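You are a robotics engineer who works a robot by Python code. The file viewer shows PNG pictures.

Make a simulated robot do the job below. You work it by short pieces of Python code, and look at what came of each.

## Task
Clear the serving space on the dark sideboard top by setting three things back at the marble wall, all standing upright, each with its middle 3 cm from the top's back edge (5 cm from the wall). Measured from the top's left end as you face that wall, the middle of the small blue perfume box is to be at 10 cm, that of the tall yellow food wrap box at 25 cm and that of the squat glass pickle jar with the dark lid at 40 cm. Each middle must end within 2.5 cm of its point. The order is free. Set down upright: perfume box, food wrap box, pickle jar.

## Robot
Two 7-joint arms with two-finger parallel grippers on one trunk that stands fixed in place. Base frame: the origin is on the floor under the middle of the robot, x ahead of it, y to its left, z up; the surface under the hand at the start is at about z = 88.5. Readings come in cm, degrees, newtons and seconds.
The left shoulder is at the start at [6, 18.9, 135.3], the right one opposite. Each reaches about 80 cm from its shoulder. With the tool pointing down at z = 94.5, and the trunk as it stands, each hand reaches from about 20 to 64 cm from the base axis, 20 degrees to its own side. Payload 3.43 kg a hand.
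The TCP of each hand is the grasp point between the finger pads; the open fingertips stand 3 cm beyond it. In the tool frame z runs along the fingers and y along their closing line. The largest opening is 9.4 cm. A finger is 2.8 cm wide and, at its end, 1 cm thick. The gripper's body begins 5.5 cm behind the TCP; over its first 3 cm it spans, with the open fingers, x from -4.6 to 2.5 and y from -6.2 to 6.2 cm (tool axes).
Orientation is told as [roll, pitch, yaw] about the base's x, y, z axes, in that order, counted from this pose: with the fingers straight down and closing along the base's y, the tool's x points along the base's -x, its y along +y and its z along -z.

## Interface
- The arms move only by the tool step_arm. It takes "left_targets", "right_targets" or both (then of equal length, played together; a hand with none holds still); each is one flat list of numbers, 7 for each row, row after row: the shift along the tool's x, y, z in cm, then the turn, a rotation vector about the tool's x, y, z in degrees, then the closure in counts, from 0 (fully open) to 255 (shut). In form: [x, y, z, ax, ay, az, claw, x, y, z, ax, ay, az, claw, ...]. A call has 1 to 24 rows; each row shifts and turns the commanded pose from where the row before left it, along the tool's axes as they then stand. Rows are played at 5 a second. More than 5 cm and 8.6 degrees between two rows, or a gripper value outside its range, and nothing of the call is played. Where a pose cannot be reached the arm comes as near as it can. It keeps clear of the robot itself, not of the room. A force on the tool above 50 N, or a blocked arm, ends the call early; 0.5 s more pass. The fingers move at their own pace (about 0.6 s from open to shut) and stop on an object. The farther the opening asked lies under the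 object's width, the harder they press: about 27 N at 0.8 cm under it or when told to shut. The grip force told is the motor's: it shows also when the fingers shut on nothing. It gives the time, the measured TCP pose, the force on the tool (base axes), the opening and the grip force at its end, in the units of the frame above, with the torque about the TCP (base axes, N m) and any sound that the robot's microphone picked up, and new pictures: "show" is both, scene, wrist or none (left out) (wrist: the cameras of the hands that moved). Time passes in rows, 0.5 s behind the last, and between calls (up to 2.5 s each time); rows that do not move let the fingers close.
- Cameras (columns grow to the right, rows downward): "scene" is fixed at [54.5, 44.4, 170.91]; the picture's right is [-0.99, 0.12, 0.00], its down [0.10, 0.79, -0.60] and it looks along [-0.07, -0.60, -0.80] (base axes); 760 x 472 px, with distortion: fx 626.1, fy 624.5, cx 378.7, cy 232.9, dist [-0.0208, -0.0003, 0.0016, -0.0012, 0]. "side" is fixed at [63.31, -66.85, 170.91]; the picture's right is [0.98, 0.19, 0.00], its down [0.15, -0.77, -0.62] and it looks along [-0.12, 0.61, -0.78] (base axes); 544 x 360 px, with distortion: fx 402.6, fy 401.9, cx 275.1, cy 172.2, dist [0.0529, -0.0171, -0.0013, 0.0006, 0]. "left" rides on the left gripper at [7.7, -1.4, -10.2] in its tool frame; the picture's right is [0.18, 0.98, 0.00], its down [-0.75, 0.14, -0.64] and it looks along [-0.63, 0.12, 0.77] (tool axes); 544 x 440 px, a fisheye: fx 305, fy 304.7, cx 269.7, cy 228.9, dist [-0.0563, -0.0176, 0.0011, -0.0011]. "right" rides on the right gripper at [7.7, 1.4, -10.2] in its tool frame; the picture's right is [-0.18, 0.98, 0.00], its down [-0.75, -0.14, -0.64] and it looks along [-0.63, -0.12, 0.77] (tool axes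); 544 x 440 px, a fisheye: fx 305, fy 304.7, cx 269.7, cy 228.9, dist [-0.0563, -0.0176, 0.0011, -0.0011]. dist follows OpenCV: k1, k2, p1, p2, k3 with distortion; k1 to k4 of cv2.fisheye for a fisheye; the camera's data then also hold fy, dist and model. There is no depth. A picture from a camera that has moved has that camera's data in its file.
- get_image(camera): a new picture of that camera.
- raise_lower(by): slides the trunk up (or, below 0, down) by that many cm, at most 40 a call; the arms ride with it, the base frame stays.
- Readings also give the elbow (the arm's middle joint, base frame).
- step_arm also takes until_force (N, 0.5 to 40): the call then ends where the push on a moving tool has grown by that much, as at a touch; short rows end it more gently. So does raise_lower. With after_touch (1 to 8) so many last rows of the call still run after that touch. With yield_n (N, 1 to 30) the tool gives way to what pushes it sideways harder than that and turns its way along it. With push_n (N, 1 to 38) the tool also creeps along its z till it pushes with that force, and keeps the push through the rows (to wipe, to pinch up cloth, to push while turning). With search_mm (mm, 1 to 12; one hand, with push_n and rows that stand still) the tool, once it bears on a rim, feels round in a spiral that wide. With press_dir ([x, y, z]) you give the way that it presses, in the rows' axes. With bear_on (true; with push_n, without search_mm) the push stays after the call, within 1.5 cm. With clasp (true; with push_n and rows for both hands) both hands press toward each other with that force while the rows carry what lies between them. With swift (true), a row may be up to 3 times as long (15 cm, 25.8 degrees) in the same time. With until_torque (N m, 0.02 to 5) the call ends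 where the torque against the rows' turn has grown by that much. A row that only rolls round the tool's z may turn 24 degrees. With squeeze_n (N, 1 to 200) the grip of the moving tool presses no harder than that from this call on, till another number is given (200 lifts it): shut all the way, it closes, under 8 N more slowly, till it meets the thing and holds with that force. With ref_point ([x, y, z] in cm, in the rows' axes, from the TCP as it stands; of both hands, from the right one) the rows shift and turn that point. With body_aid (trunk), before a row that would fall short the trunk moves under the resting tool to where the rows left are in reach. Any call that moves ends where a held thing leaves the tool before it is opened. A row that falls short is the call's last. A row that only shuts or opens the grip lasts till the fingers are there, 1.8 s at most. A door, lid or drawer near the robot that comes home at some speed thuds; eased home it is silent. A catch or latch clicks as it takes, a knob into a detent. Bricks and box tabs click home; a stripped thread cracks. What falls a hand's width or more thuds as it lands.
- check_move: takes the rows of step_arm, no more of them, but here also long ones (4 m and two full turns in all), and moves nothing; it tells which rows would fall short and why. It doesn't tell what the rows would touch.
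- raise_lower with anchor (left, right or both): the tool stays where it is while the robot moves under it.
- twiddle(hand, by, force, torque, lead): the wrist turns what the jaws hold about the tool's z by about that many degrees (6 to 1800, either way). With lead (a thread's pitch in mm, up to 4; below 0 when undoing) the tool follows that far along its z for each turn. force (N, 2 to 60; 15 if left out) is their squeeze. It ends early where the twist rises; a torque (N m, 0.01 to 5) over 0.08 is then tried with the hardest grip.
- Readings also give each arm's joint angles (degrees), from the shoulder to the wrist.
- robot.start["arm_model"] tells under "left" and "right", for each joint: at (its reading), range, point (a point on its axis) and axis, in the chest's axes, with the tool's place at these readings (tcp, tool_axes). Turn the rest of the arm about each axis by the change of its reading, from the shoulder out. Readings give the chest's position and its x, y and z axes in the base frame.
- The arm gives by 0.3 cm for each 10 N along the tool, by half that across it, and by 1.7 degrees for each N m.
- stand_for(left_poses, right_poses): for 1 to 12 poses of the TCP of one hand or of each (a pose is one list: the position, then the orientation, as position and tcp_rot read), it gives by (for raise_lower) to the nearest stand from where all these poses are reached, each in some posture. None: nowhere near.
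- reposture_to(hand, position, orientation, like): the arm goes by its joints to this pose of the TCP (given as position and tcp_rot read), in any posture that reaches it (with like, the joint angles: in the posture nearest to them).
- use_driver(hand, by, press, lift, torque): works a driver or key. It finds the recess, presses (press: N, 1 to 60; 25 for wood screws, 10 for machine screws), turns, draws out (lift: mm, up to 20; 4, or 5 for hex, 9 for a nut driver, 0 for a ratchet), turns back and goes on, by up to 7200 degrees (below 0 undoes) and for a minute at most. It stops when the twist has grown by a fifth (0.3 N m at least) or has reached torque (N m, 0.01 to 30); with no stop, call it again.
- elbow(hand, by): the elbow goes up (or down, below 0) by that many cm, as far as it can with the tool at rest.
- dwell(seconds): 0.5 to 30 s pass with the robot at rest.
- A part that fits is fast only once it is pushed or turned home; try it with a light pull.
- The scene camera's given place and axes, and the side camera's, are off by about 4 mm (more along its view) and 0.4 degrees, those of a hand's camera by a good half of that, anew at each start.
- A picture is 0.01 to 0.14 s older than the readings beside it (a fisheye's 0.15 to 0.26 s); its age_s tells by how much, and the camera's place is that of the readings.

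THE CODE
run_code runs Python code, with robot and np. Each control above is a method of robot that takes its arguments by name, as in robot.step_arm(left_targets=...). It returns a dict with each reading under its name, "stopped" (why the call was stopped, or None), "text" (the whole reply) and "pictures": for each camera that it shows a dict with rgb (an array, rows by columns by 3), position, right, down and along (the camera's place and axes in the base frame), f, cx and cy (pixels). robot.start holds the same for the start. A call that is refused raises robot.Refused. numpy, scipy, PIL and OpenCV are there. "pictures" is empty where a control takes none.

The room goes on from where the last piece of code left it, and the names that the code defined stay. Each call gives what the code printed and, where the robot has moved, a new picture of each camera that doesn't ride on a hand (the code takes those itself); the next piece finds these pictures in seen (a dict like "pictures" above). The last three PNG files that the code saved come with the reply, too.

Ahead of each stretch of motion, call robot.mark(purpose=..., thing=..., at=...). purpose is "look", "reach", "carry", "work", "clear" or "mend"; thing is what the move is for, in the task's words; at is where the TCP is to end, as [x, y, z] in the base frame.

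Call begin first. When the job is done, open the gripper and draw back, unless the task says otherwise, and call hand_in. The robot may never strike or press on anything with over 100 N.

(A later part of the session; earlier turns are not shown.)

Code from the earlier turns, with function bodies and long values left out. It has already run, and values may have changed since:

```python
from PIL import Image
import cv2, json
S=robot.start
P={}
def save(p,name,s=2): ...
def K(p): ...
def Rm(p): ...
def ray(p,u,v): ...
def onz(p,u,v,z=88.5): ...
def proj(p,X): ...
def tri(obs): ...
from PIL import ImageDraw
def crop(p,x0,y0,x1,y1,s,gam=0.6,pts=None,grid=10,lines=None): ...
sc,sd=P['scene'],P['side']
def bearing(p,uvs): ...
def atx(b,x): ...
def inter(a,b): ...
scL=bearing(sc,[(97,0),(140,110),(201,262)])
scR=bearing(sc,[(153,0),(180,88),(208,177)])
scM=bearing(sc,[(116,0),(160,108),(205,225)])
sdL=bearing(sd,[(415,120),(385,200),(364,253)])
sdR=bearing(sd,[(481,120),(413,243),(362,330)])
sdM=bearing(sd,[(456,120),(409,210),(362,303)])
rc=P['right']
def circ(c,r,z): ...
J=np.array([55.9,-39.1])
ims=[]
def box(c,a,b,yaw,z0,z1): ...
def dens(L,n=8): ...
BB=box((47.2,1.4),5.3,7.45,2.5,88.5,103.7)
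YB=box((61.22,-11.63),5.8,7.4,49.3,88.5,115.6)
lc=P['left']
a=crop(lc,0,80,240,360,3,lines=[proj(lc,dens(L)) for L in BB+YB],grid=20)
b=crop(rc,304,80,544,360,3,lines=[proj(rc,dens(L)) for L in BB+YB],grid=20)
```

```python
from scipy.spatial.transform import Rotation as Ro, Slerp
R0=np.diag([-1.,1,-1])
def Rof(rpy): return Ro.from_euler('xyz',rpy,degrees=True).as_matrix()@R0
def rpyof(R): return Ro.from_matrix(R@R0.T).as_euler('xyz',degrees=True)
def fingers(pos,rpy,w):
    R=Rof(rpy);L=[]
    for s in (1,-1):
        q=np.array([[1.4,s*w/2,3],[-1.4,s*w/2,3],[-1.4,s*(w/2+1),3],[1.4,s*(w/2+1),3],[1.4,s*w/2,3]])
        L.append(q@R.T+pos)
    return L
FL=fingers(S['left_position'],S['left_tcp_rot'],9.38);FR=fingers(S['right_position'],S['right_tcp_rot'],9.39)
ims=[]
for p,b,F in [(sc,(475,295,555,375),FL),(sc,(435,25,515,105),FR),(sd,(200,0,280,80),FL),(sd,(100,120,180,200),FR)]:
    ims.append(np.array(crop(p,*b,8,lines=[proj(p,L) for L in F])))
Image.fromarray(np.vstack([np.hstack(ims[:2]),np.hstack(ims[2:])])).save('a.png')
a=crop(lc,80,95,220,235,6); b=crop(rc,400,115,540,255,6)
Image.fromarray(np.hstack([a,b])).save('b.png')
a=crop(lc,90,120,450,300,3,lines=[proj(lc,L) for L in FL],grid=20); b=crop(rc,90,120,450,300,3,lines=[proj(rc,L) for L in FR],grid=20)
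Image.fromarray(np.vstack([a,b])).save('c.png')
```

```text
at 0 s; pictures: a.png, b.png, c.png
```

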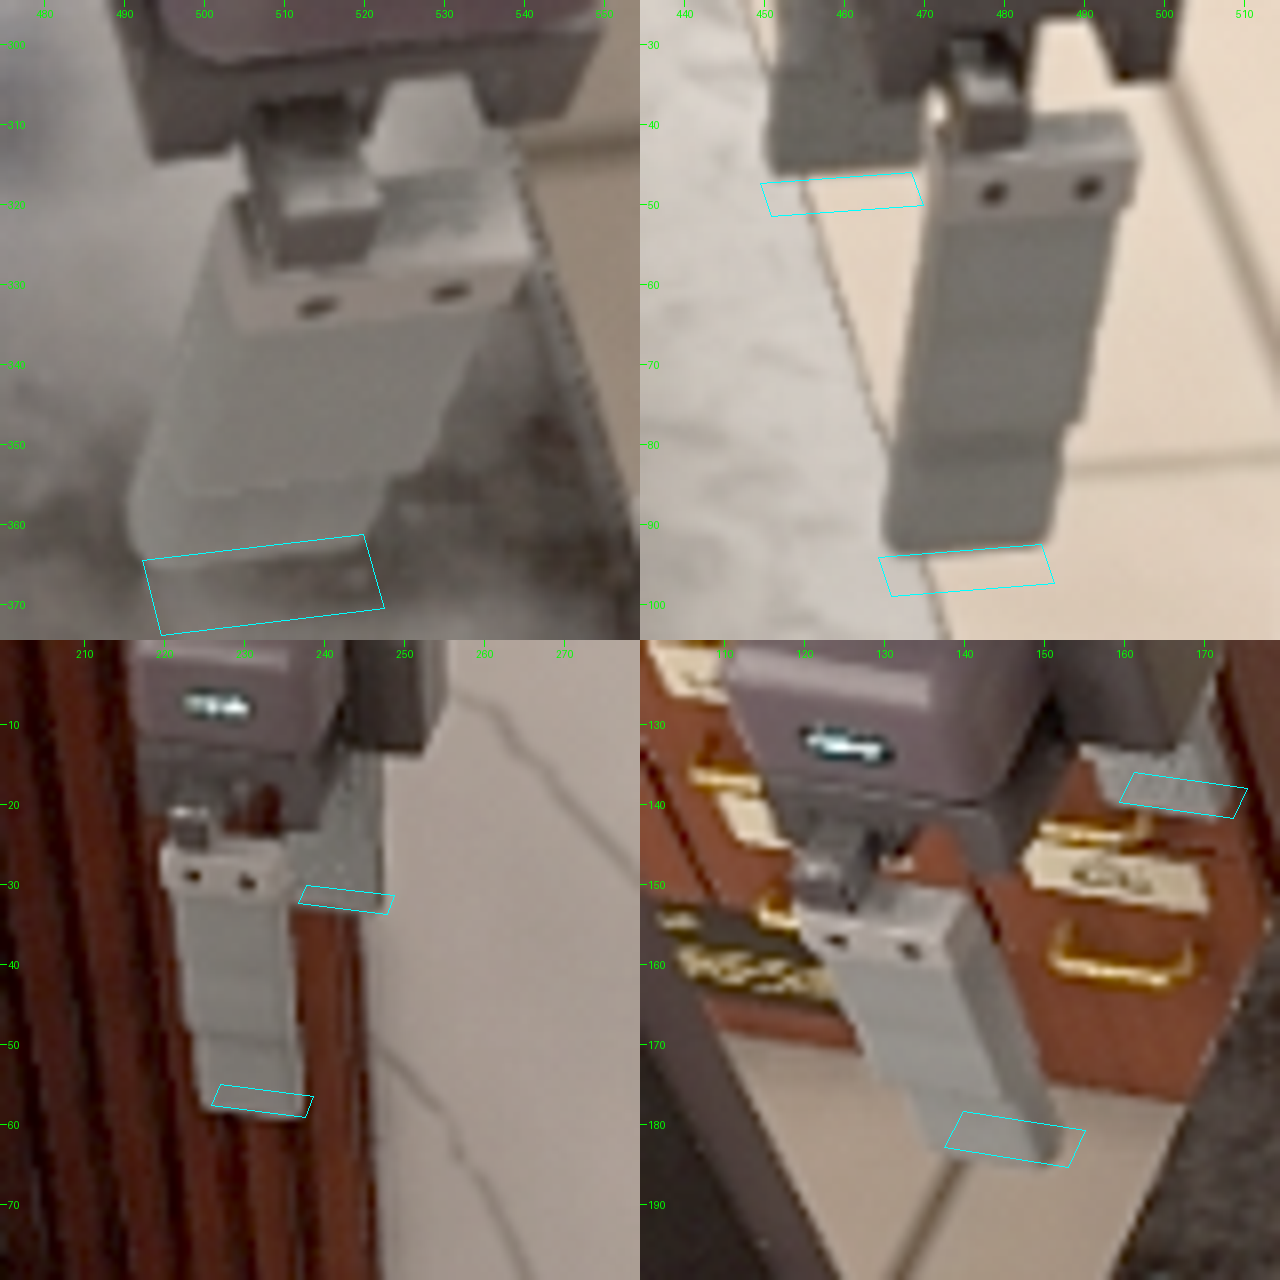

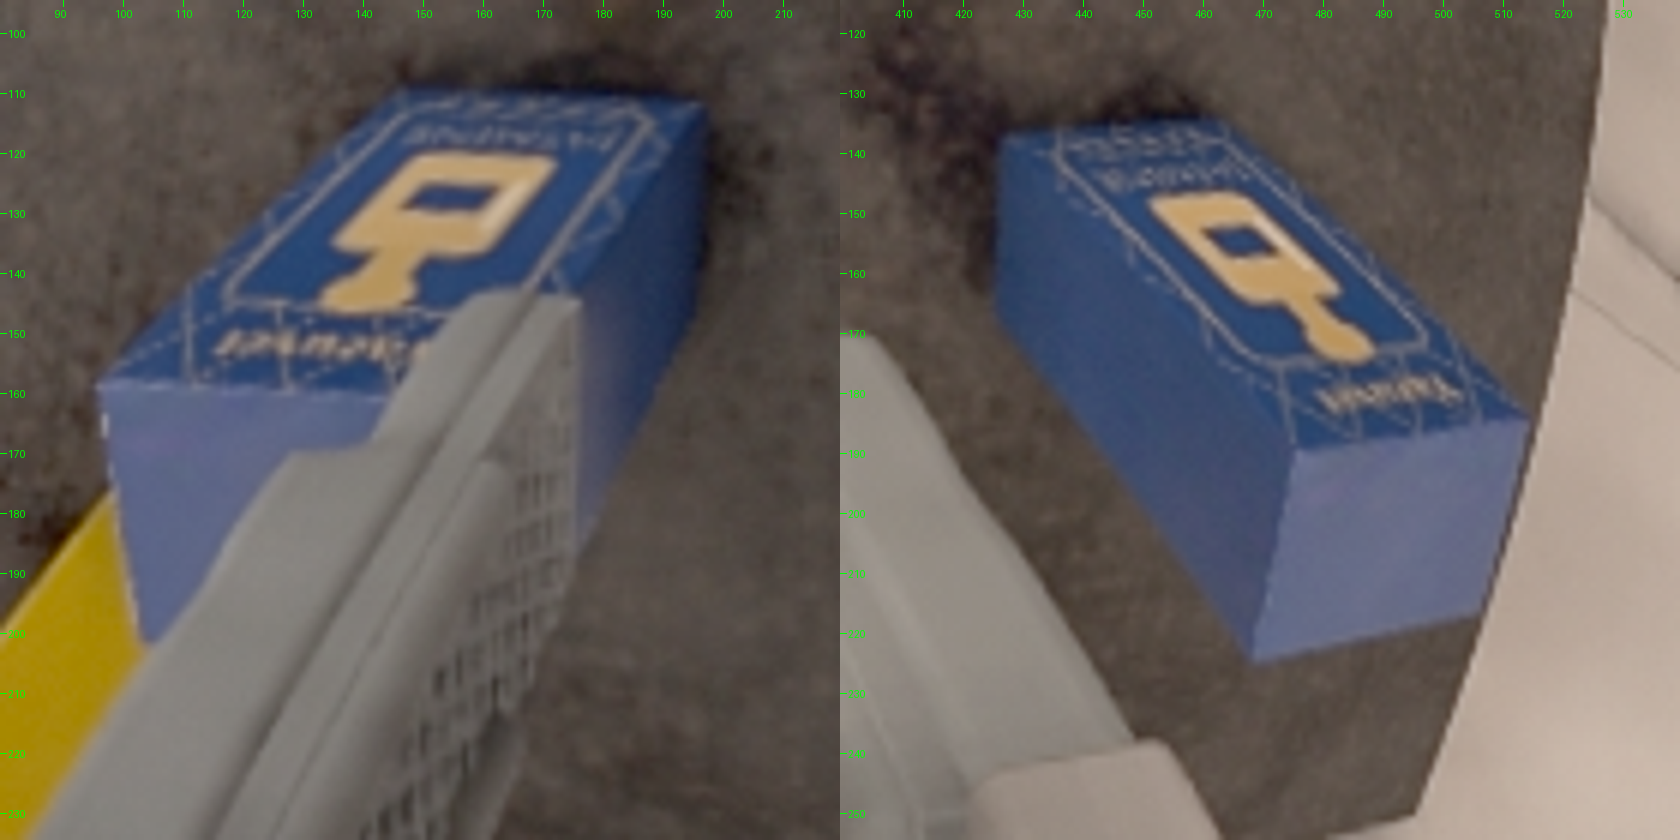

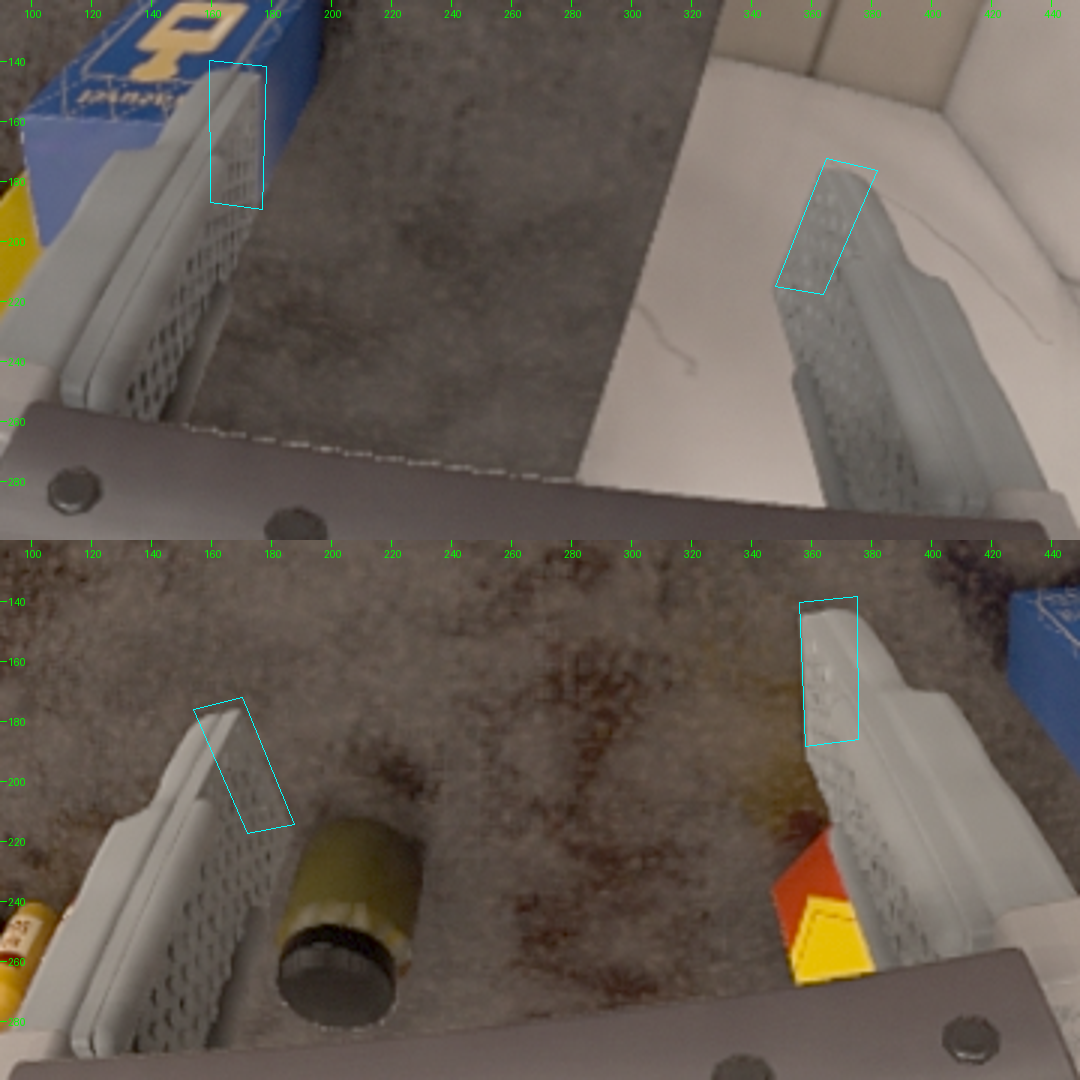

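```python
from scipy.optimize import least_squares
def corr(p,d):
    q=dict(p); R=Rm(p); u,_,vt=np.linalg.svd(R); R=u@vt
    q['position']=np.array(p['position'])+R.T@d[:3]
    R2=Ro.from_rotvec(np.radians(d[3:])).as_matrix()@R
    q['right'],q['down'],q['along']=R2; return q
def corner(b,i,j,top,zt):
    cx,cy,a,bb,yaw,h=b; u=np.array([np.cos(np.radians(yaw)),np.sin(np.radians(yaw))]);v=np.array([-u[1],u[0]])
    return np.r_[np.array([cx,cy])+u*a/2*i+v*bb/2*j, zt+h*top]
def fp(side,loc): return Rof(S[side+'_tcp_rot'])@np.array(loc)+S[side+'_position']
OBS=[ # cam, kind, args, uv
('scene','B',(1,-1,1),(368.7,256.8)),('scene','B',(-1,-1,1),(409.5,252.3)),('scene','B',(-1,1,1),(419.5,300.3)),('scene','B',(1,1,1),(377.7,306)),('scene','B',(1,1,0),(376.8,359)),('scene','B',(-1,1,0),(414,353.5)),
('side','B',(1,-1,1),(270.5,128.8)),('side','B',(-1,-1,1),(248,127.2)),('side','B',(-1,1,1),(253.5,105.7)),('side','B',(1,1,1),(275.3,107.3)),('side','B',(-1,-1,0),(250,167.3)),('side','B',(1,-1,0),(270.8,169)),
('left','B',(-1,-1,1),(95.5,158.3)),('left','B',(-1,-1,0),(146.5,109)),('left','B',(-1,1,0),(197.3,111.3)),('left','B',(1,1,0),(195.5,146)),
('right','B',(-1,-1,1),(475.5,189.5)),('right','B',(-1,1,1),(514.5,184)),('right','B',(1,1,1),(506,216.5)),('right','B',(1,-1,1),(468,225)),('right','B',(-1,-1,0),(426.3,136.7)),('right','B',(-1,1,0),(463,134)),('right','B',(1,-1,0),(425.3,166.5)),
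('scene','Y',(-1,-1,1),(260.7,123.5)),('scene','Y',(1,-1,1),(229.5,151.3)),('scene','Y',(1,1,1),(277,176.3)),('scene','Y',(-1,1,1),(307,147)),('scene','Y',(1,1,0),(298.3,293.7)),('scene','Y',(-1,1,0),(321.7,267.3)),
('side','Y',(-1,-1,1),(319.7,146.3)),('side','Y',(1,-1,1),(343.3,132)),('side','Y',(1,1,1),(317,110.7)),('side','Y',(-1,1,1),(294,124.3)),('side','Y',(-1,-1,0),(309.7,222)),('side','Y',(1,-1,0),(328.7,209)),('side','Y',(-1,1,0),(289.5,202)),
('left','Y',(-1,-1,1),(13,319.5)),('left','Y',(1,1,1),(54,333)),('left','Y',(1,-1,1),(44,344)),('right','Y',(-1,-1,0),(347,235.5)),
('scene','J',None,(310.6,102.2)),('side','J',None,(263.2,294.3)),('right','J',None,(202,267.7)),
('scene','FL',None,(584,463)),('side','FL',None,(205,95.7)),('side','BL',None,(371.7,116.7)),('right','BL',None,(495.5,250)),
('scene','F',fp('left',[0,5.65,2.95]),(507,363.8)),('scene','F',fp('right',[0,5.65,2.95]),(475.7,93.5)),('side','F',fp('left',[0,-5.65,2.95]),(231,58.7)),('side','F',fp('right',[0,-5.65,2.95]),(144.5,184.3)),
]
CN=['scene','side','left','right']
def unpack(x):
    D={c:x[6*i:6*i+6] for i,c in enumerate(CN)}
    return D,x[24:30],x[30:36],x[36:39],x[39],x[40],x[41],x[42]
def res(x):
    D,B,Y,Jx,zt,xf,xb,yl=unpack(x); C={c:corr(P[c],D[c]) for c in CN}; r=[]
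    for c,k,a,uv in OBS:
        X={'B':lambda:corner(B,*a,zt),'Y':lambda:corner(Y,*a,zt),'J':lambda:Jx,'FL':lambda:[xf,yl,zt],'BL':lambda:[xb,yl,zt],'F':lambda:a}[k]()
        r+=list((proj(C[c],X)[0]-uv)/(1.0 if k=='F' else 0.7))
    for c in CN:
        s=[.4,.4,.7,.4,.4,.4] if c in('scene','side') else [.22,.22,.35,.25,.25,.25]
        r+=list(D[c]/s)
    for uv in [(193,467),(197.5,350),(203,260),(210,150),(218,5)]: r.append((onz(C['scene'],*uv,zt)[0]-xb)/.2)
    for uv in [(370,140),(366,230),(360,320)]: r.append((onz(C['side'],*uv,zt)[0]-xb)/.2)
    r.append((zt-88.5)/.3)
    return np.array(r)
x0=np.r_[np.zeros(24),47.2,1.4,5.3,7.45,2.5,15.2,61.2,-11.6,5.8,7.4,49.3,27.1,55.9,-39,98.9,88.5,24.7,75.3,22.85]
o=least_squares(res,x0,loss='soft_l1')
D,B,Y,Jx,zt,xf,xb,yl=unpack(o.x)
print(D);print('B',B,'\nY',Y,'\nJ',Jx,'\n',zt,xf,xb,yl)
rr=res(o.x)
print([(OBS[i][:2],(rr[2*i:2*i+2]*.7).round(1)) for i in range(len(OBS)) if np.abs(rr[2*i:2*i+2]).max()>1.5])
cov=np.linalg.inv(o.jac.T@o.jac);print(np.sqrt(np.diag(cov))[24:])
```

```text
{'scene': array([-0.22,  0.34, -0.47,  0.29, -0.2 ,  0.29]), 'side': array([-0.09,  0.07,  0.01, -0.14, -0.23, -0.01]), 'left': array([ 0.06, -0.03, -0.06, -0.04, -0.02,  0.12]), 'right': array([-0.05, -0.11, -0.33, -0.01,  0.14, -0.03])}
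B [47.23  2.12  5.39  7.45  1.83 15.06] 
Y [ 61.38 -10.99   5.9    7.48  49.47  26.91] 
J [ 55.97 -38.72  98.13] 
 88.42514307658392 24.773912421070182 75.25117930937022 23.758832416261335
[]
[0.1  0.1  0.06 0.07 0.37 0.1  0.12 0.12 0.07 0.08 0.45 0.15 0.15 0.18
 0.2  0.17 0.16 0.19 0.17]
at 0 s; pictures: none, as the robot has not moved
```

```python
CAM={c:corr(P[c],D[c]) for c in CN}
def cp(p,c): return corr(p,D[c])
def Rht(h,t): return Rof([0,-t,h])
def zdir(h,t): return Rht(h,t)[:,2]
def back(p,d): return np.r_[np.array(p[:3])-d*zdir(p[3],p[4]),p[3],p[4]]
def off(p,dx=0,dy=0,dz=0): return np.array(p,float)+[dx,dy,dz,0,0]
def rows_from(pos,R,poses,claws):
    out=[]
    for q,c in zip(poses,claws):
        R2=Rht(q[3],q[4]); out+=list(R.T@(q[:3]-pos))+list(Ro.from_matrix(R.T@R2).as_rotvec(degrees=True))+[float(c)]
        pos,R=np.array(q[:3]),R2
    return [float(v) for v in out]
WT=np.array([1,1,1,.55,.55])
def path(wps,vmax=3.6,ramp=3,rad=4.,ramp_end=None):
    W=[np.array(w,float) for w in wps]; pts=[W[0]]
    for i in range(1,len(W)-1):
        a,b=W[i-1]-W[i],W[i+1]-W[i]; la,lb=np.linalg.norm(a*WT),np.linalg.norm(b*WT)
        A=W[i]+a*min(rad/la,.5 if i>1 else .7);Bq=W[i]+b*min(rad/lb,.5 if i<len(W)-2 else .7)
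        for t in np.linspace(0,1,12): pts.append((1-t)**2*A+2*t*(1-t)*W[i]+t*t*Bq)
    pts.append(W[-1]); pts=np.array(pts)
    dd=np.diff(pts,axis=0); s=np.r_[0,np.cumsum(np.maximum(np.linalg.norm(dd[:,:3],axis=1),.55*np.linalg.norm(dd[:,3:],axis=1))+1e-9)]
    re=ramp if ramp_end is None else ramp_end
    for n in range(2,60):
        k=np.arange(n)+.5; v=np.minimum(1,np.minimum(k/ramp,(n-k)/re))
        if v.sum()*vmax>=s[-1]: break
    ss=np.cumsum(v)/v.sum()*s[-1]
    return np.array([np.interp(ss,s,pts[:,j]) for j in range(5)]).T
CMD={h:(np.array(S[h+'_position']),Rof(S[h+'_tcp_rot'])) for h in('left','right')}
def cur(h):
    e=rpyof(CMD[h][1]); return np.r_[CMD[h][0],e[2],-e[1]]
def rep(r,h):
    print('stopped:',r['stopped'],'t',r['t'],{k[len(h)+1:]:r[k] for k in r if k.startswith(h+'_')}, r.get('chest position'))
    for l in r['text'].split('\n'):
        if any(w in l.lower() for w in('sound','short','heard','left the')): print(l)
def go(h,poses,claws,**kw):
    if np.isscalar(claws): claws=[claws]*len(poses)
    r=robot.step_arm(**{h+'_targets':rows_from(*CMD[h],poses,claws)},**kw)
    if r['stopped']: CMD[h]=(np.array(r[h+'_position']),Rof(r[h+'_tcp_rot']))
    else: CMD[h]=(np.array(poses[-1][:3]),Rht(*poses[-1][3:]))
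    rep(r,h); return r
def chk(h,poses):
    r=robot.check_move(**{h+'_targets':rows_from(*CMD[h],[np.array(p,float) for p in poses],[0]*len(poses))}); print(r['text'])
gB=np.array([47.23,2.12,100.0,1.8,45]); pB=np.array([72.25,13.76,100.0,0,45])
gY=np.array([61.38,-10.99,111.8,49.5,45]); pY=np.array([72.25,-1.24,111.8,0,45])
gJ=np.array([55.5,-38.6,93.6,-15,45]); pJ=np.array([71.7,-16.2,93.6,-10,45])
chk('left',[back(gB,9),gB,off(gB,dz=3),off(pB,dz=3),pB,back(pB,9),[42,18,116,0,30]])
chk('right',[back(gY,9),gY,off(gY,dz=3),off(pY,dz=3),pY,back(pY,9),back(gJ,11),gJ,off(gJ,dz=3),off(pJ,dz=3),pJ,back(pJ,10)])
```

```text
every row is in reach
every row is in reach
at 0 s; pictures: scene, side
```

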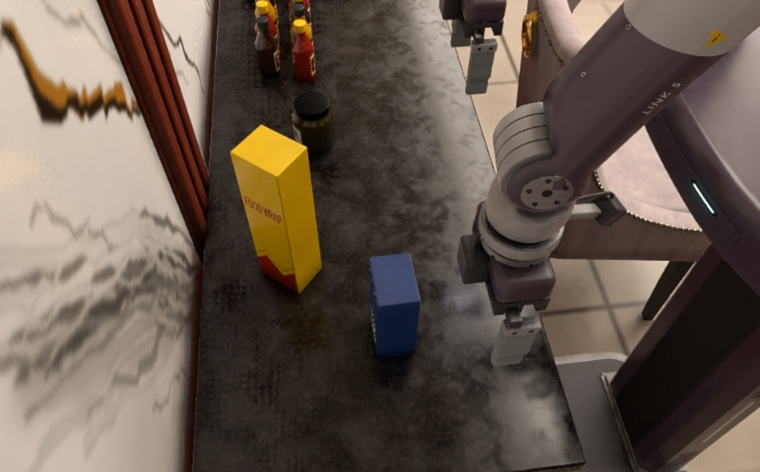

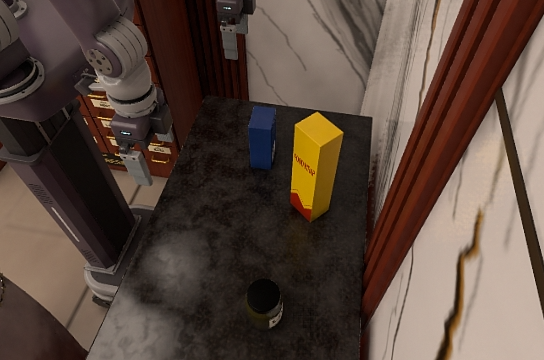

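```python
robot.mark(purpose='reach',thing='perfume box',at=gB[:3].tolist())
ps=path([cur('left'),back(gB,12.5),back(gB,8.5)],rad=5)
print(ps)
r=go('left',ps,0,show='wrist')
def boxL(b,z0=88.45): return box(b[:2],b[2],b[3],b[4],z0,z0+b[5])
w=cp(r['pictures']['left'],'left')
crop(w,60,0,480,340,3,lines=[proj(w,dens(L)) for L in boxL(B)],grid=20).save('a.png')
```

```text
[[ 38.69  14.19 116.79   0.04   0.84]
 [ 38.67  13.32 116.23   0.17   3.95]
 [ 38.64  11.87 115.3    0.37   9.15]
 [ 38.6   10.12 114.17   0.62  15.38]
 [ 38.55   8.38 113.05   0.87  21.61]
 [ 38.51   6.64 111.93   1.12  27.85]
 [ 38.47   4.9  110.81   1.37  34.08]
 [ 38.53   3.16 109.58   1.61  40.31]
 [ 39.64   1.98 107.66   1.79  44.65]
 [ 40.82   1.92 106.41   1.8   45.  ]
 [ 41.22   1.93 106.01   1.8   45.  ]]
stopped: None t 3.3 {'position': [41.33, 1.89, 106.1], 'tcp_rot': [-0.1, -44.9, 1.7], 'wrist_force': [-0.6, 0.4, -0.1], 'moment': [0.0, 0.0, -0.02], 'grip_width': 9.38, 'grasp_force': 0.2, 'joint angles': [-39.8, 4.2, 88.2, 73.3, -126.1, 35.3, 163.8], 'elbow': [19.27, 8.08, 146.0]} [0.16, -0.07, 134.38]
at 3 s; pictures: scene, side, a.png
```

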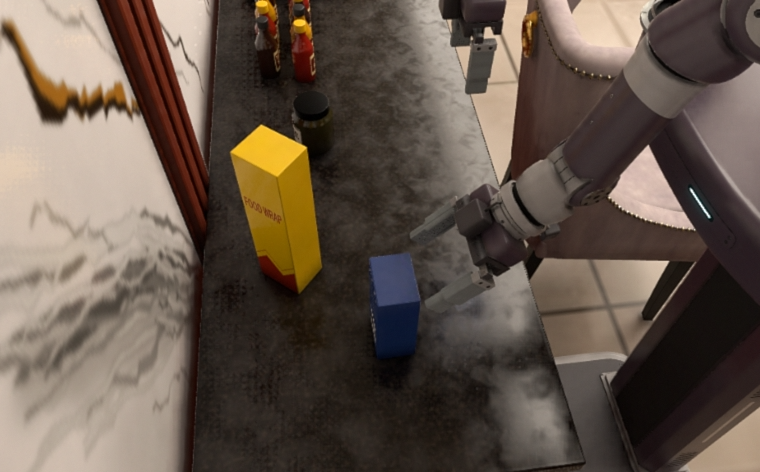

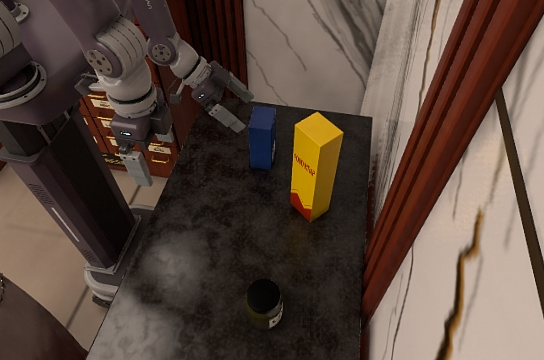

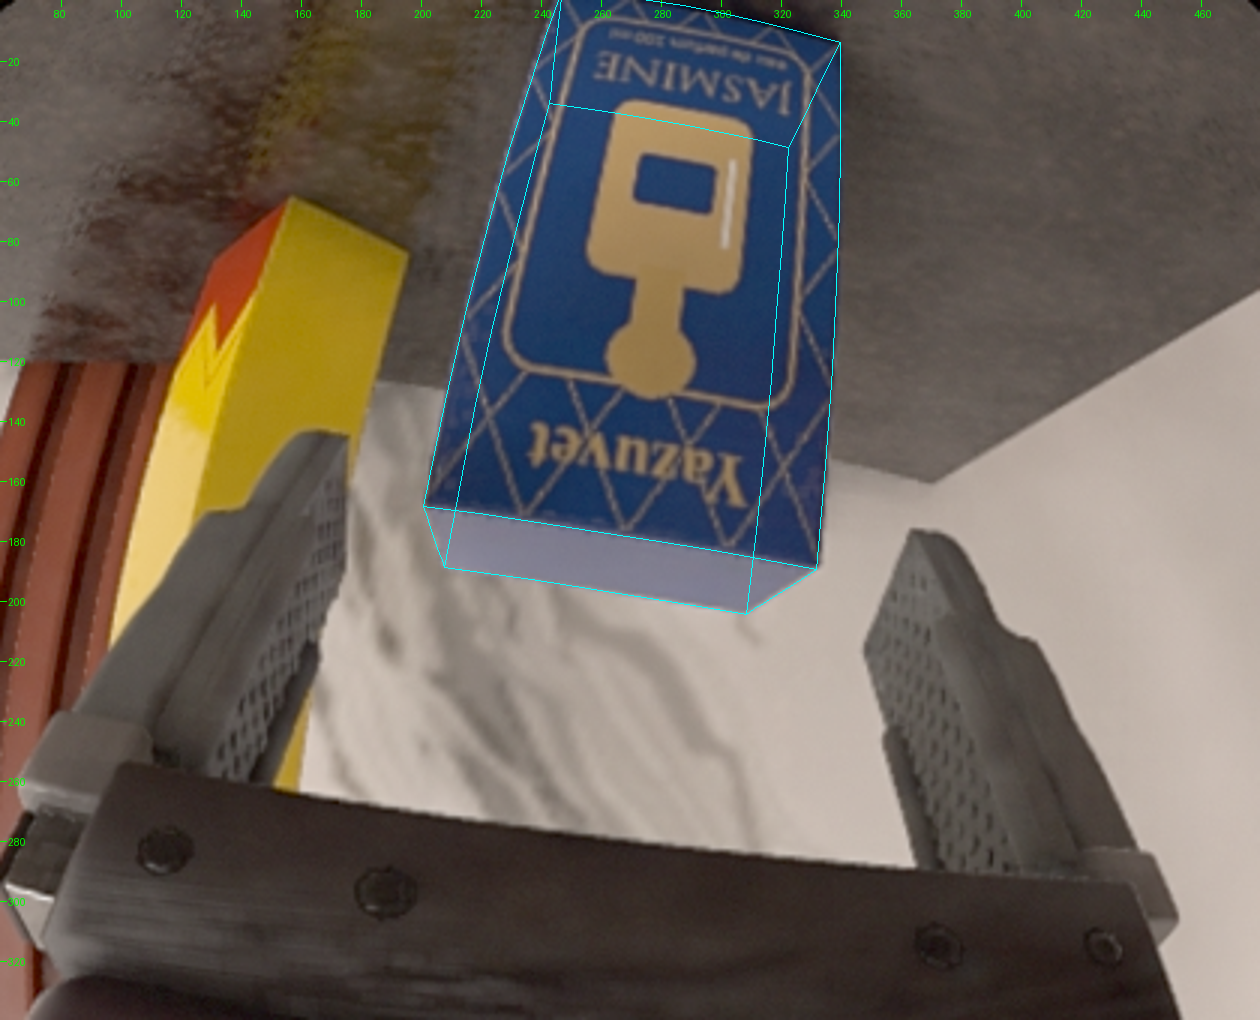

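```python
ap=path([cur('left'),gB],vmax=2.6,ramp=1.5,ramp_end=2)
carry=path([gB,off(gB,dz=4),off(pB,dz=4),off(pB,dz=0.8)],vmax=3.4,rad=3)
print(len(ap),len(carry))
chk('left',list(ap)+list(carry))
r=go('left',list(ap)+[gB,gB],[0]*len(ap)+[255,255],squeeze_n=18,show='wrist')
w=cp(r['pictures']['left'],'left')
crop(w,0,0,544,380,2,lines=[proj(w,dens(L)) for L in boxL(B)],grid=20).save('a.png')
```

```text
5 13
every row is in reach
stopped: None t 5.6 {'position': [47.18, 2.15, 100.23], 'tcp_rot': [0.1, -44.9, 1.5], 'wrist_force': [-0.7, 2.4, 2.3], 'mean force': [-0.09, 0.87, 0.34], 'moment': [0.06, 0.03, 0.0], 'grip_width': 7.97, 'grasp_force': 16.1, 'joint angles': [-32.6, 28.3, 83.7, 52.2, -132.9, 32.9, 163.6], 'elbow': [23.57, 7.51, 139.8]} [0.24, -0.11, 135.16]
at 6 s; pictures: scene, side, a.png
```

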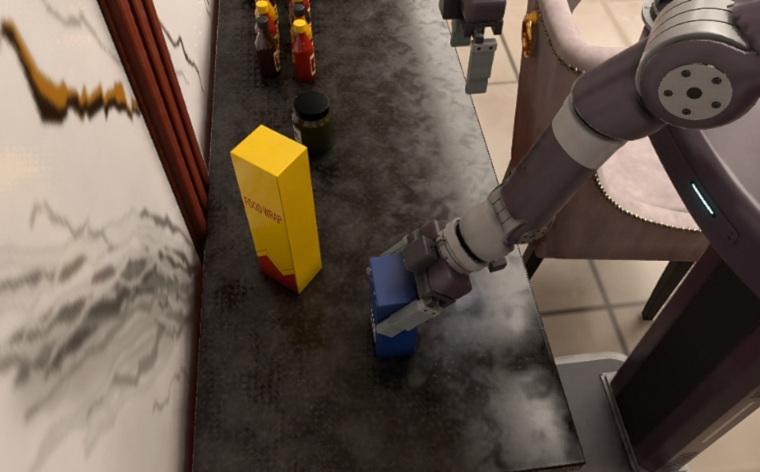

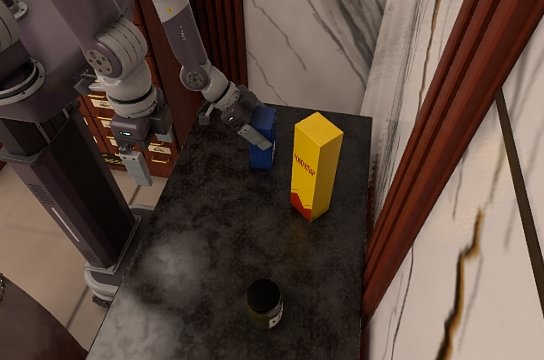

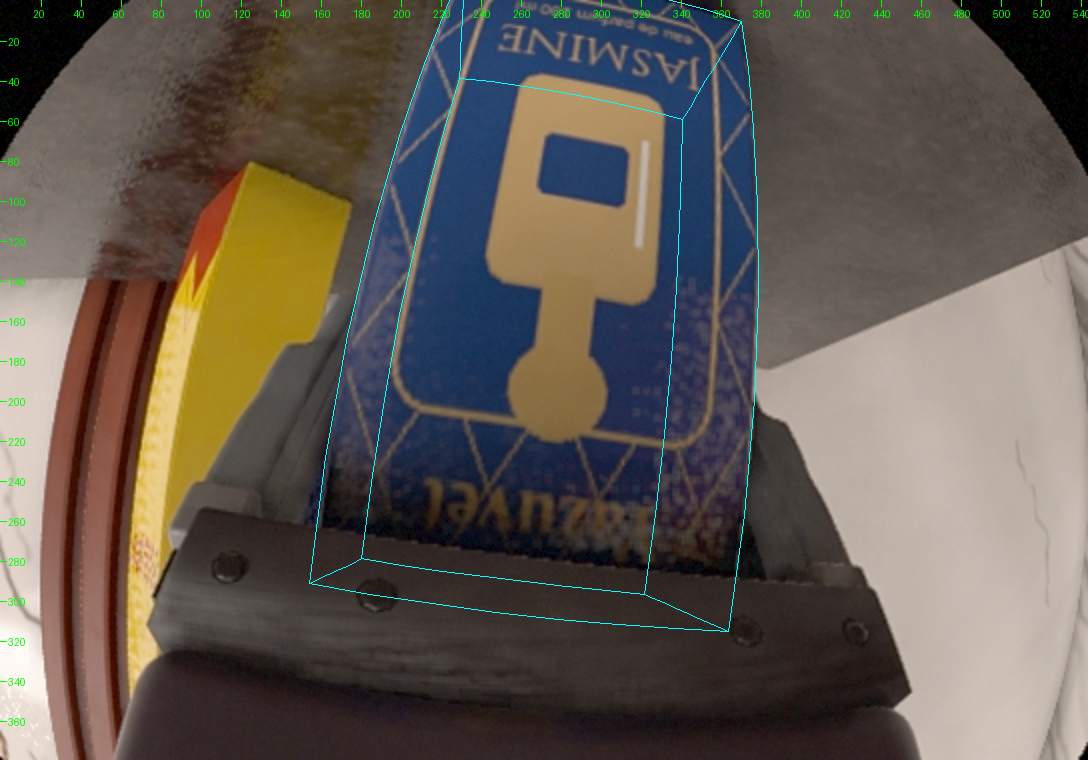

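```python
r=robot.get_image(camera='left'); print(r['text'])
w=cp(r['pictures']['left'],'left')
crop(w,0,0,544,380,2,lines=[proj(w,dens(L)) for L in boxL(B)],grid=20).save('a.png')
r2=robot.get_image(camera='scene')
s=cp(r2['pictures']['scene'],'scene')
crop(s,340,200,500,370,6,lines=[proj(s,dens(L)) for L in boxL(B)]).save('b.png')
```

```text
taken
at 6 s; pictures: a.png, b.png
```

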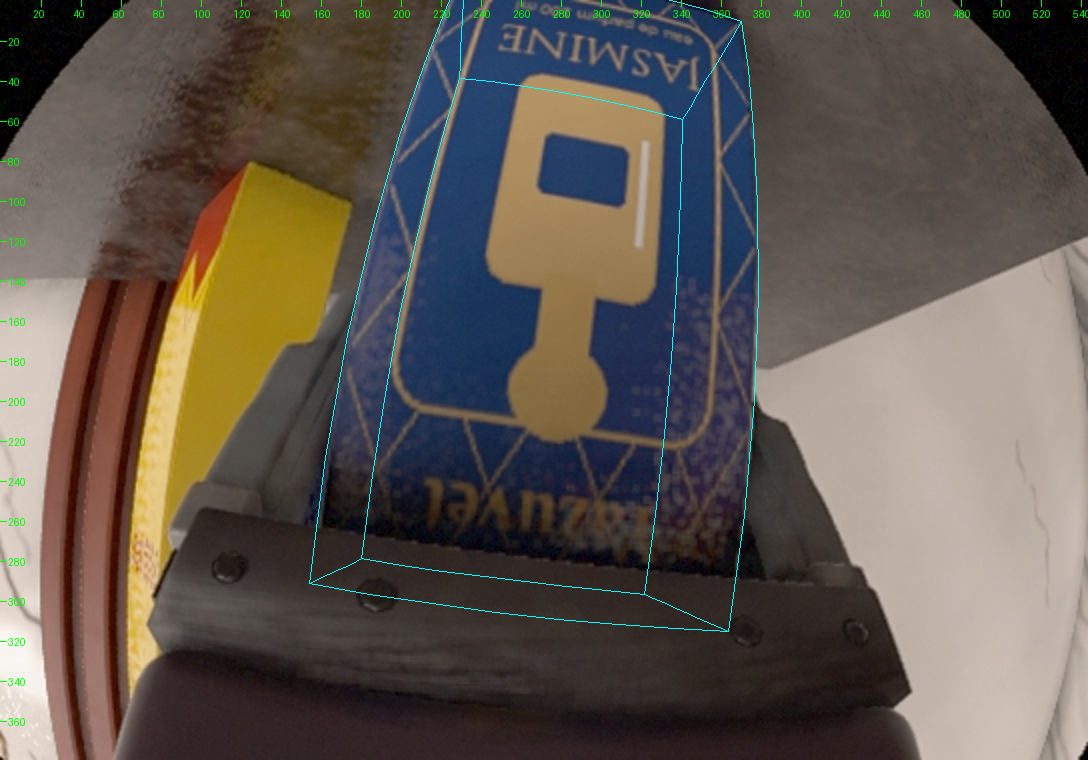

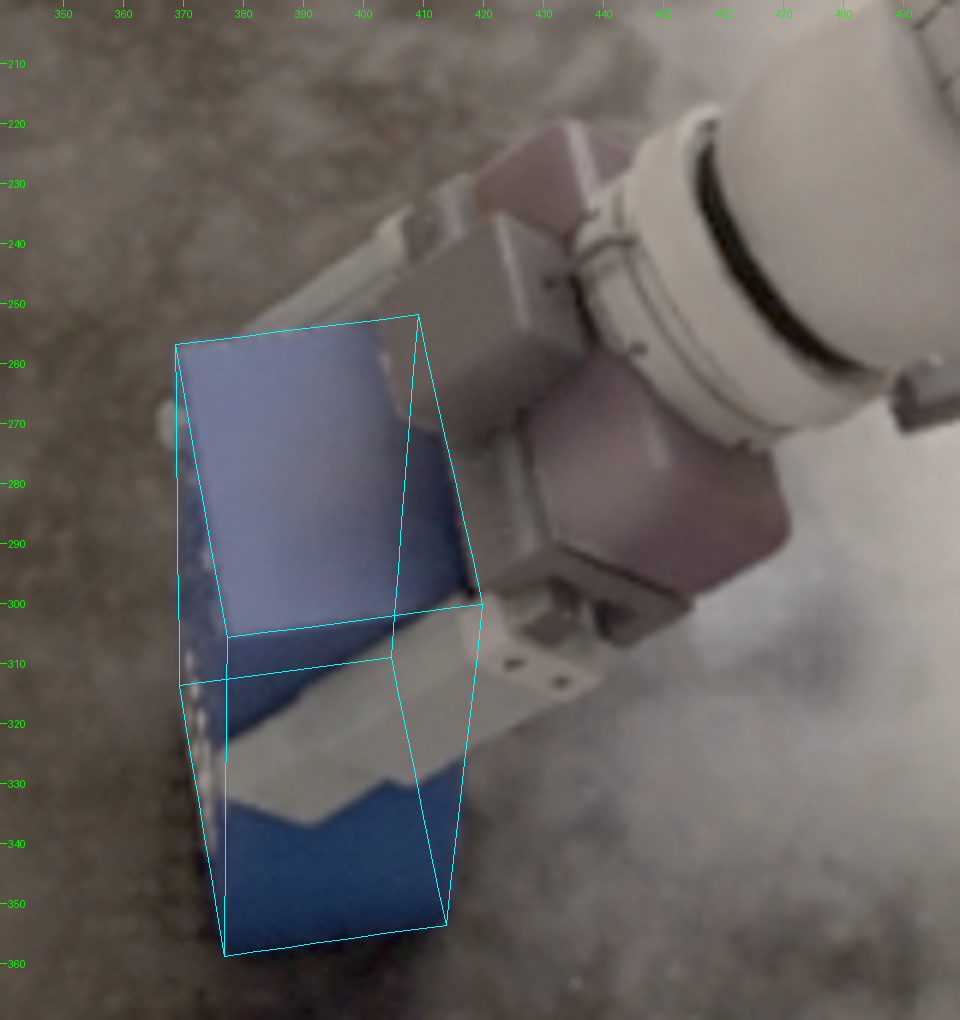

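```python
r=robot.dwell(seconds=0.5); rep(r,'left')
assert r['left_grasp_force']>14 and r['left_grip_width']>7
robot.mark(purpose='carry',thing='perfume box',at=pB[:3].tolist())
carry=path([gB,off(gB,dz=4),off(pB,dz=4),off(pB,dz=1.2)],vmax=3.2,rad=3)
r=go('left',carry,255,show='wrist')
wl=cp(r['pictures']['left'],'left')
Bt=np.r_[pB[:2],B[2:4],0,B[5]]
crop(wl,0,0,544,380,2,lines=[proj(wl,dens(L)) for L in boxL(Bt,88.45+1.2)]+[proj(wl,dens(np.array([[xb,-40,zt],[xb,yl,zt],[50,yl,zt]]),30))],grid=20).save('a.png')
s=cp(robot.get_image(camera='side')['pictures']['side'],'side')
crop(s,280,60,420,200,6,lines=[proj(s,dens(L)) for L in boxL(Bt,88.45+1.2)]).save('b.png')
```

```text
stopped: None t 6.1 {'position': [47.18, 2.16, 100.23], 'tcp_rot': [-0.1, -44.8, 1.6], 'wrist_force': [-0.1, 2.2, 3.2], 'mean force': [-0.07, 1.59, 2.8], 'moment': [-0.01, 0.0, -0.01], 'grip_width': 7.97, 'grasp_force': 15.5, 'joint angles': [-32.6, 28.3, 83.7, 52.1, -132.9, 32.9, 163.6], 'elbow': [23.57, 7.51, 139.8]} [0.22, -0.08, 135.15]
stopped: None t 10.1 {'position': [72.21, 13.86, 101.34], 'tcp_rot': [0.1, -45.2, -0.2], 'wrist_force': [-0.4, 0.4, -3.4], 'moment': [-0.03, 0.01, 0.01], 'grip_width': 7.97, 'grasp_force': 15.4, 'joint angles': [-5.5, 75.7, 21.7, 39.7, -120.4, 4.4, 124.2], 'elbow': [36.52, 15.88, 133.33]} [0.27, -0.12, 134.97]
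at 10 s; pictures: scene, side, a.png, b.png
```

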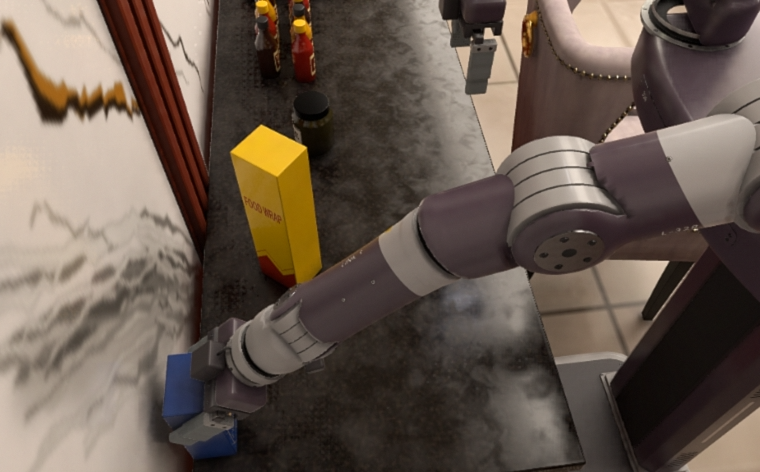

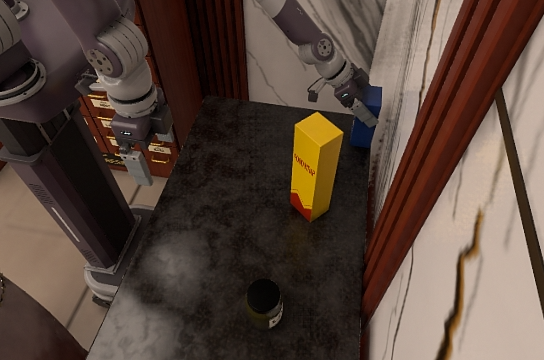

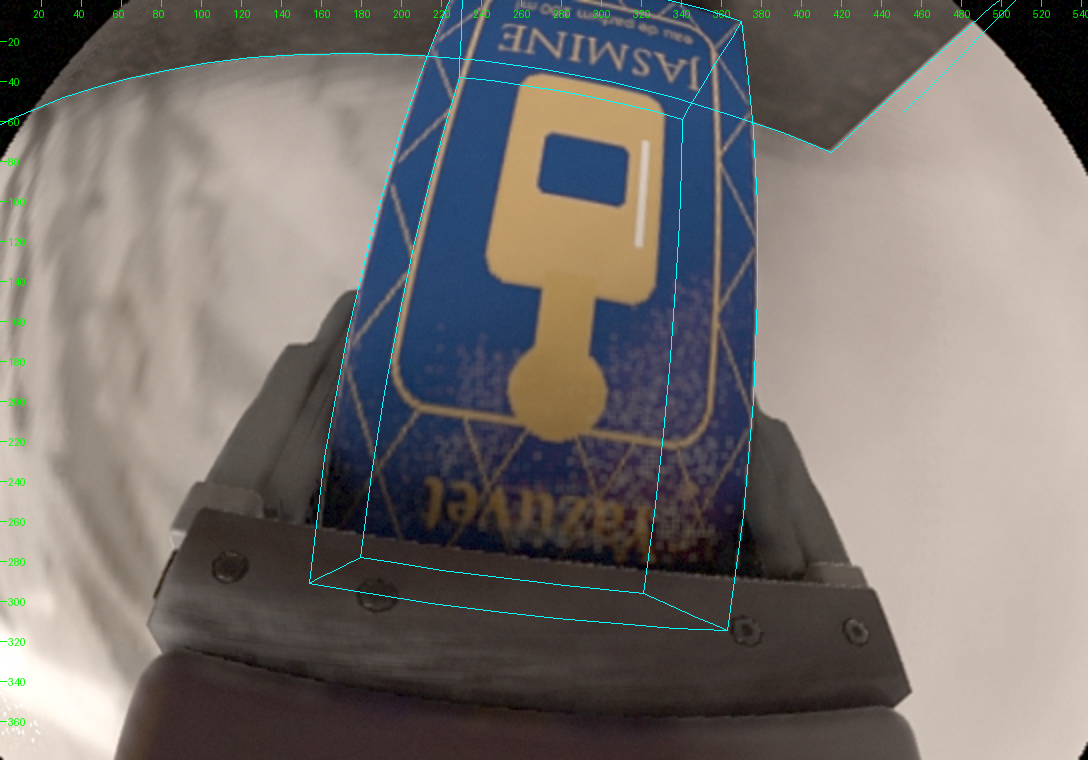

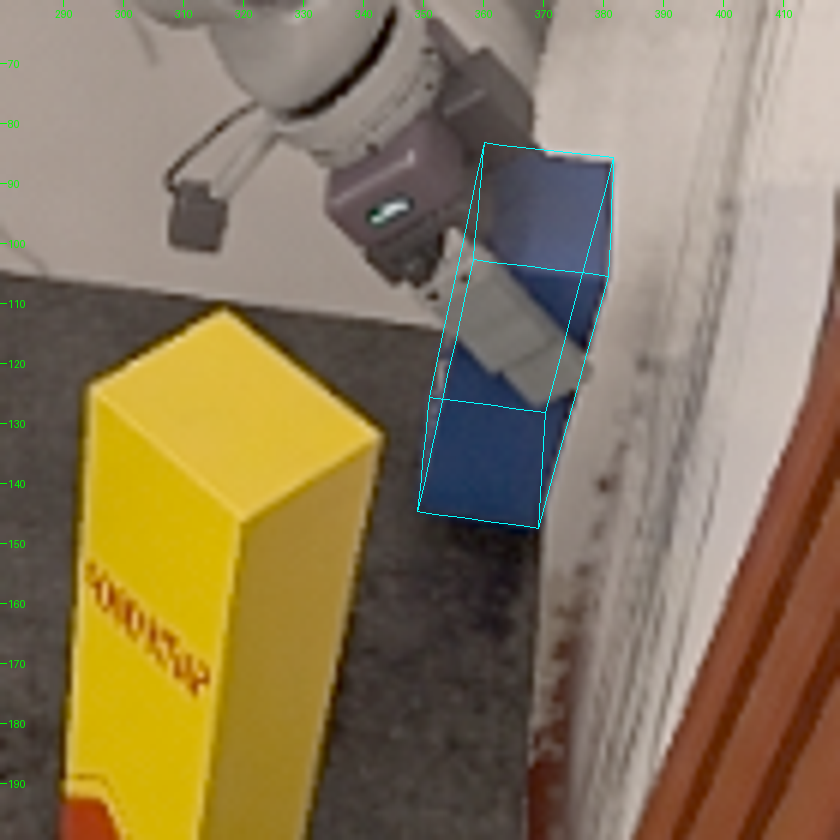

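```python
ps=np.array([off(pB,dz=z) for z in (0.8,0.5,0.25,0.0,-0.2,-0.4)])
r=go('left',ps,255,until_force=4)
```

```text
stopped: stopped in row 6 (left hand): the force on the tool changed by as much as was asked; the commanded pose now lies on the row's line, as far along as the tool got t 11.9 {'position': [72.22, 13.81, 100.11], 'tcp_rot': [0.0, -45.2, -0.2], 'wrist_force': [0.0, -0.4, -3.3], 'moment': [-0.02, 0.07, -0.01], 'grip_width': 7.97, 'grasp_force': 15.7, 'joint angles': [-5.6, 78.6, 19.9, 38.6, -119.5, 4.4, 123.4], 'elbow': [36.57, 15.85, 132.52]} [0.25, -0.12, 134.97]
at 12 s; pictures: scene, side
```

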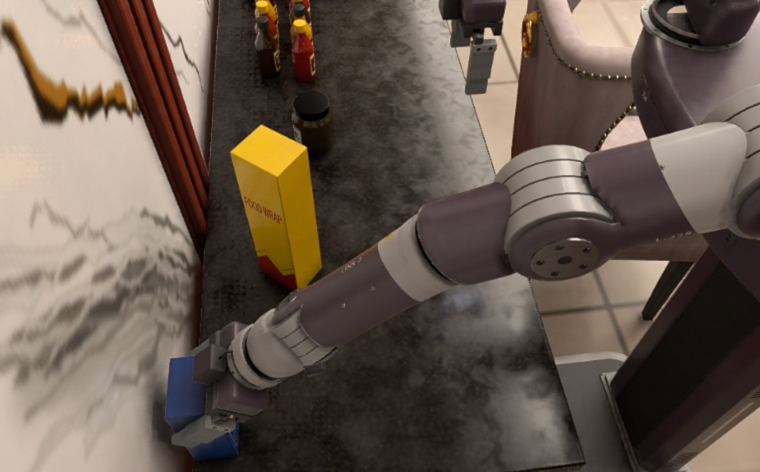

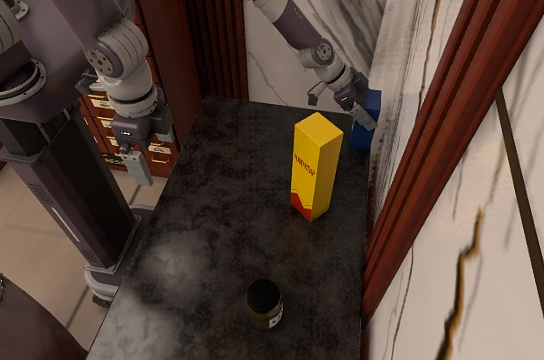

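```python
c=cur('left'); print(c)
parkL=np.array([46,20,113,15,45.])
ps=path([c,back(c,10),parkL],vmax=3.8,rad=3)
chk('left',ps)
robot.mark(purpose='clear',thing='perfume box',at=parkL[:3].tolist())
r=go('left',[c]+list(ps),0,show='wrist')
wl=cp(r['pictures']['left'],'left')
edge=dens(np.array([[xb,-40,zt],[xb,yl,zt],[50,yl,zt]]),30)
crop(wl,60,0,400,280,3,lines=[proj(wl,dens(L)) for L in boxL(Bt)+boxL(Y)]+[proj(wl,edge)],grid=20).save('a.png')
s=cp(robot.get_image(camera='side')['pictures']['side'],'side')
crop(s,280,60,420,200,6,lines=[proj(s,dens(L)) for L in boxL(Bt)]).save('b.png')
```

```text
[ 72.22  13.81 100.11  -0.2   45.2 ]
every row is in reach
stopped: None t 15.2 {'position': [45.95, 19.87, 113.1], 'tcp_rot': [0.0, -45.1, 15.1], 'wrist_force': [0.4, 0.9, -0.2], 'moment': [-0.02, 0.04, 0.01], 'grip_width': 9.36, 'grasp_force': 0.0, 'joint angles': [-6.0, -13.6, 92.4, 78.9, -143.2, 25.3, 161.2], 'elbow': [18.14, 17.94, 151.34]} [0.18, -0.11, 136.25]
at 15 s; pictures: scene, side, a.png, b.png
```

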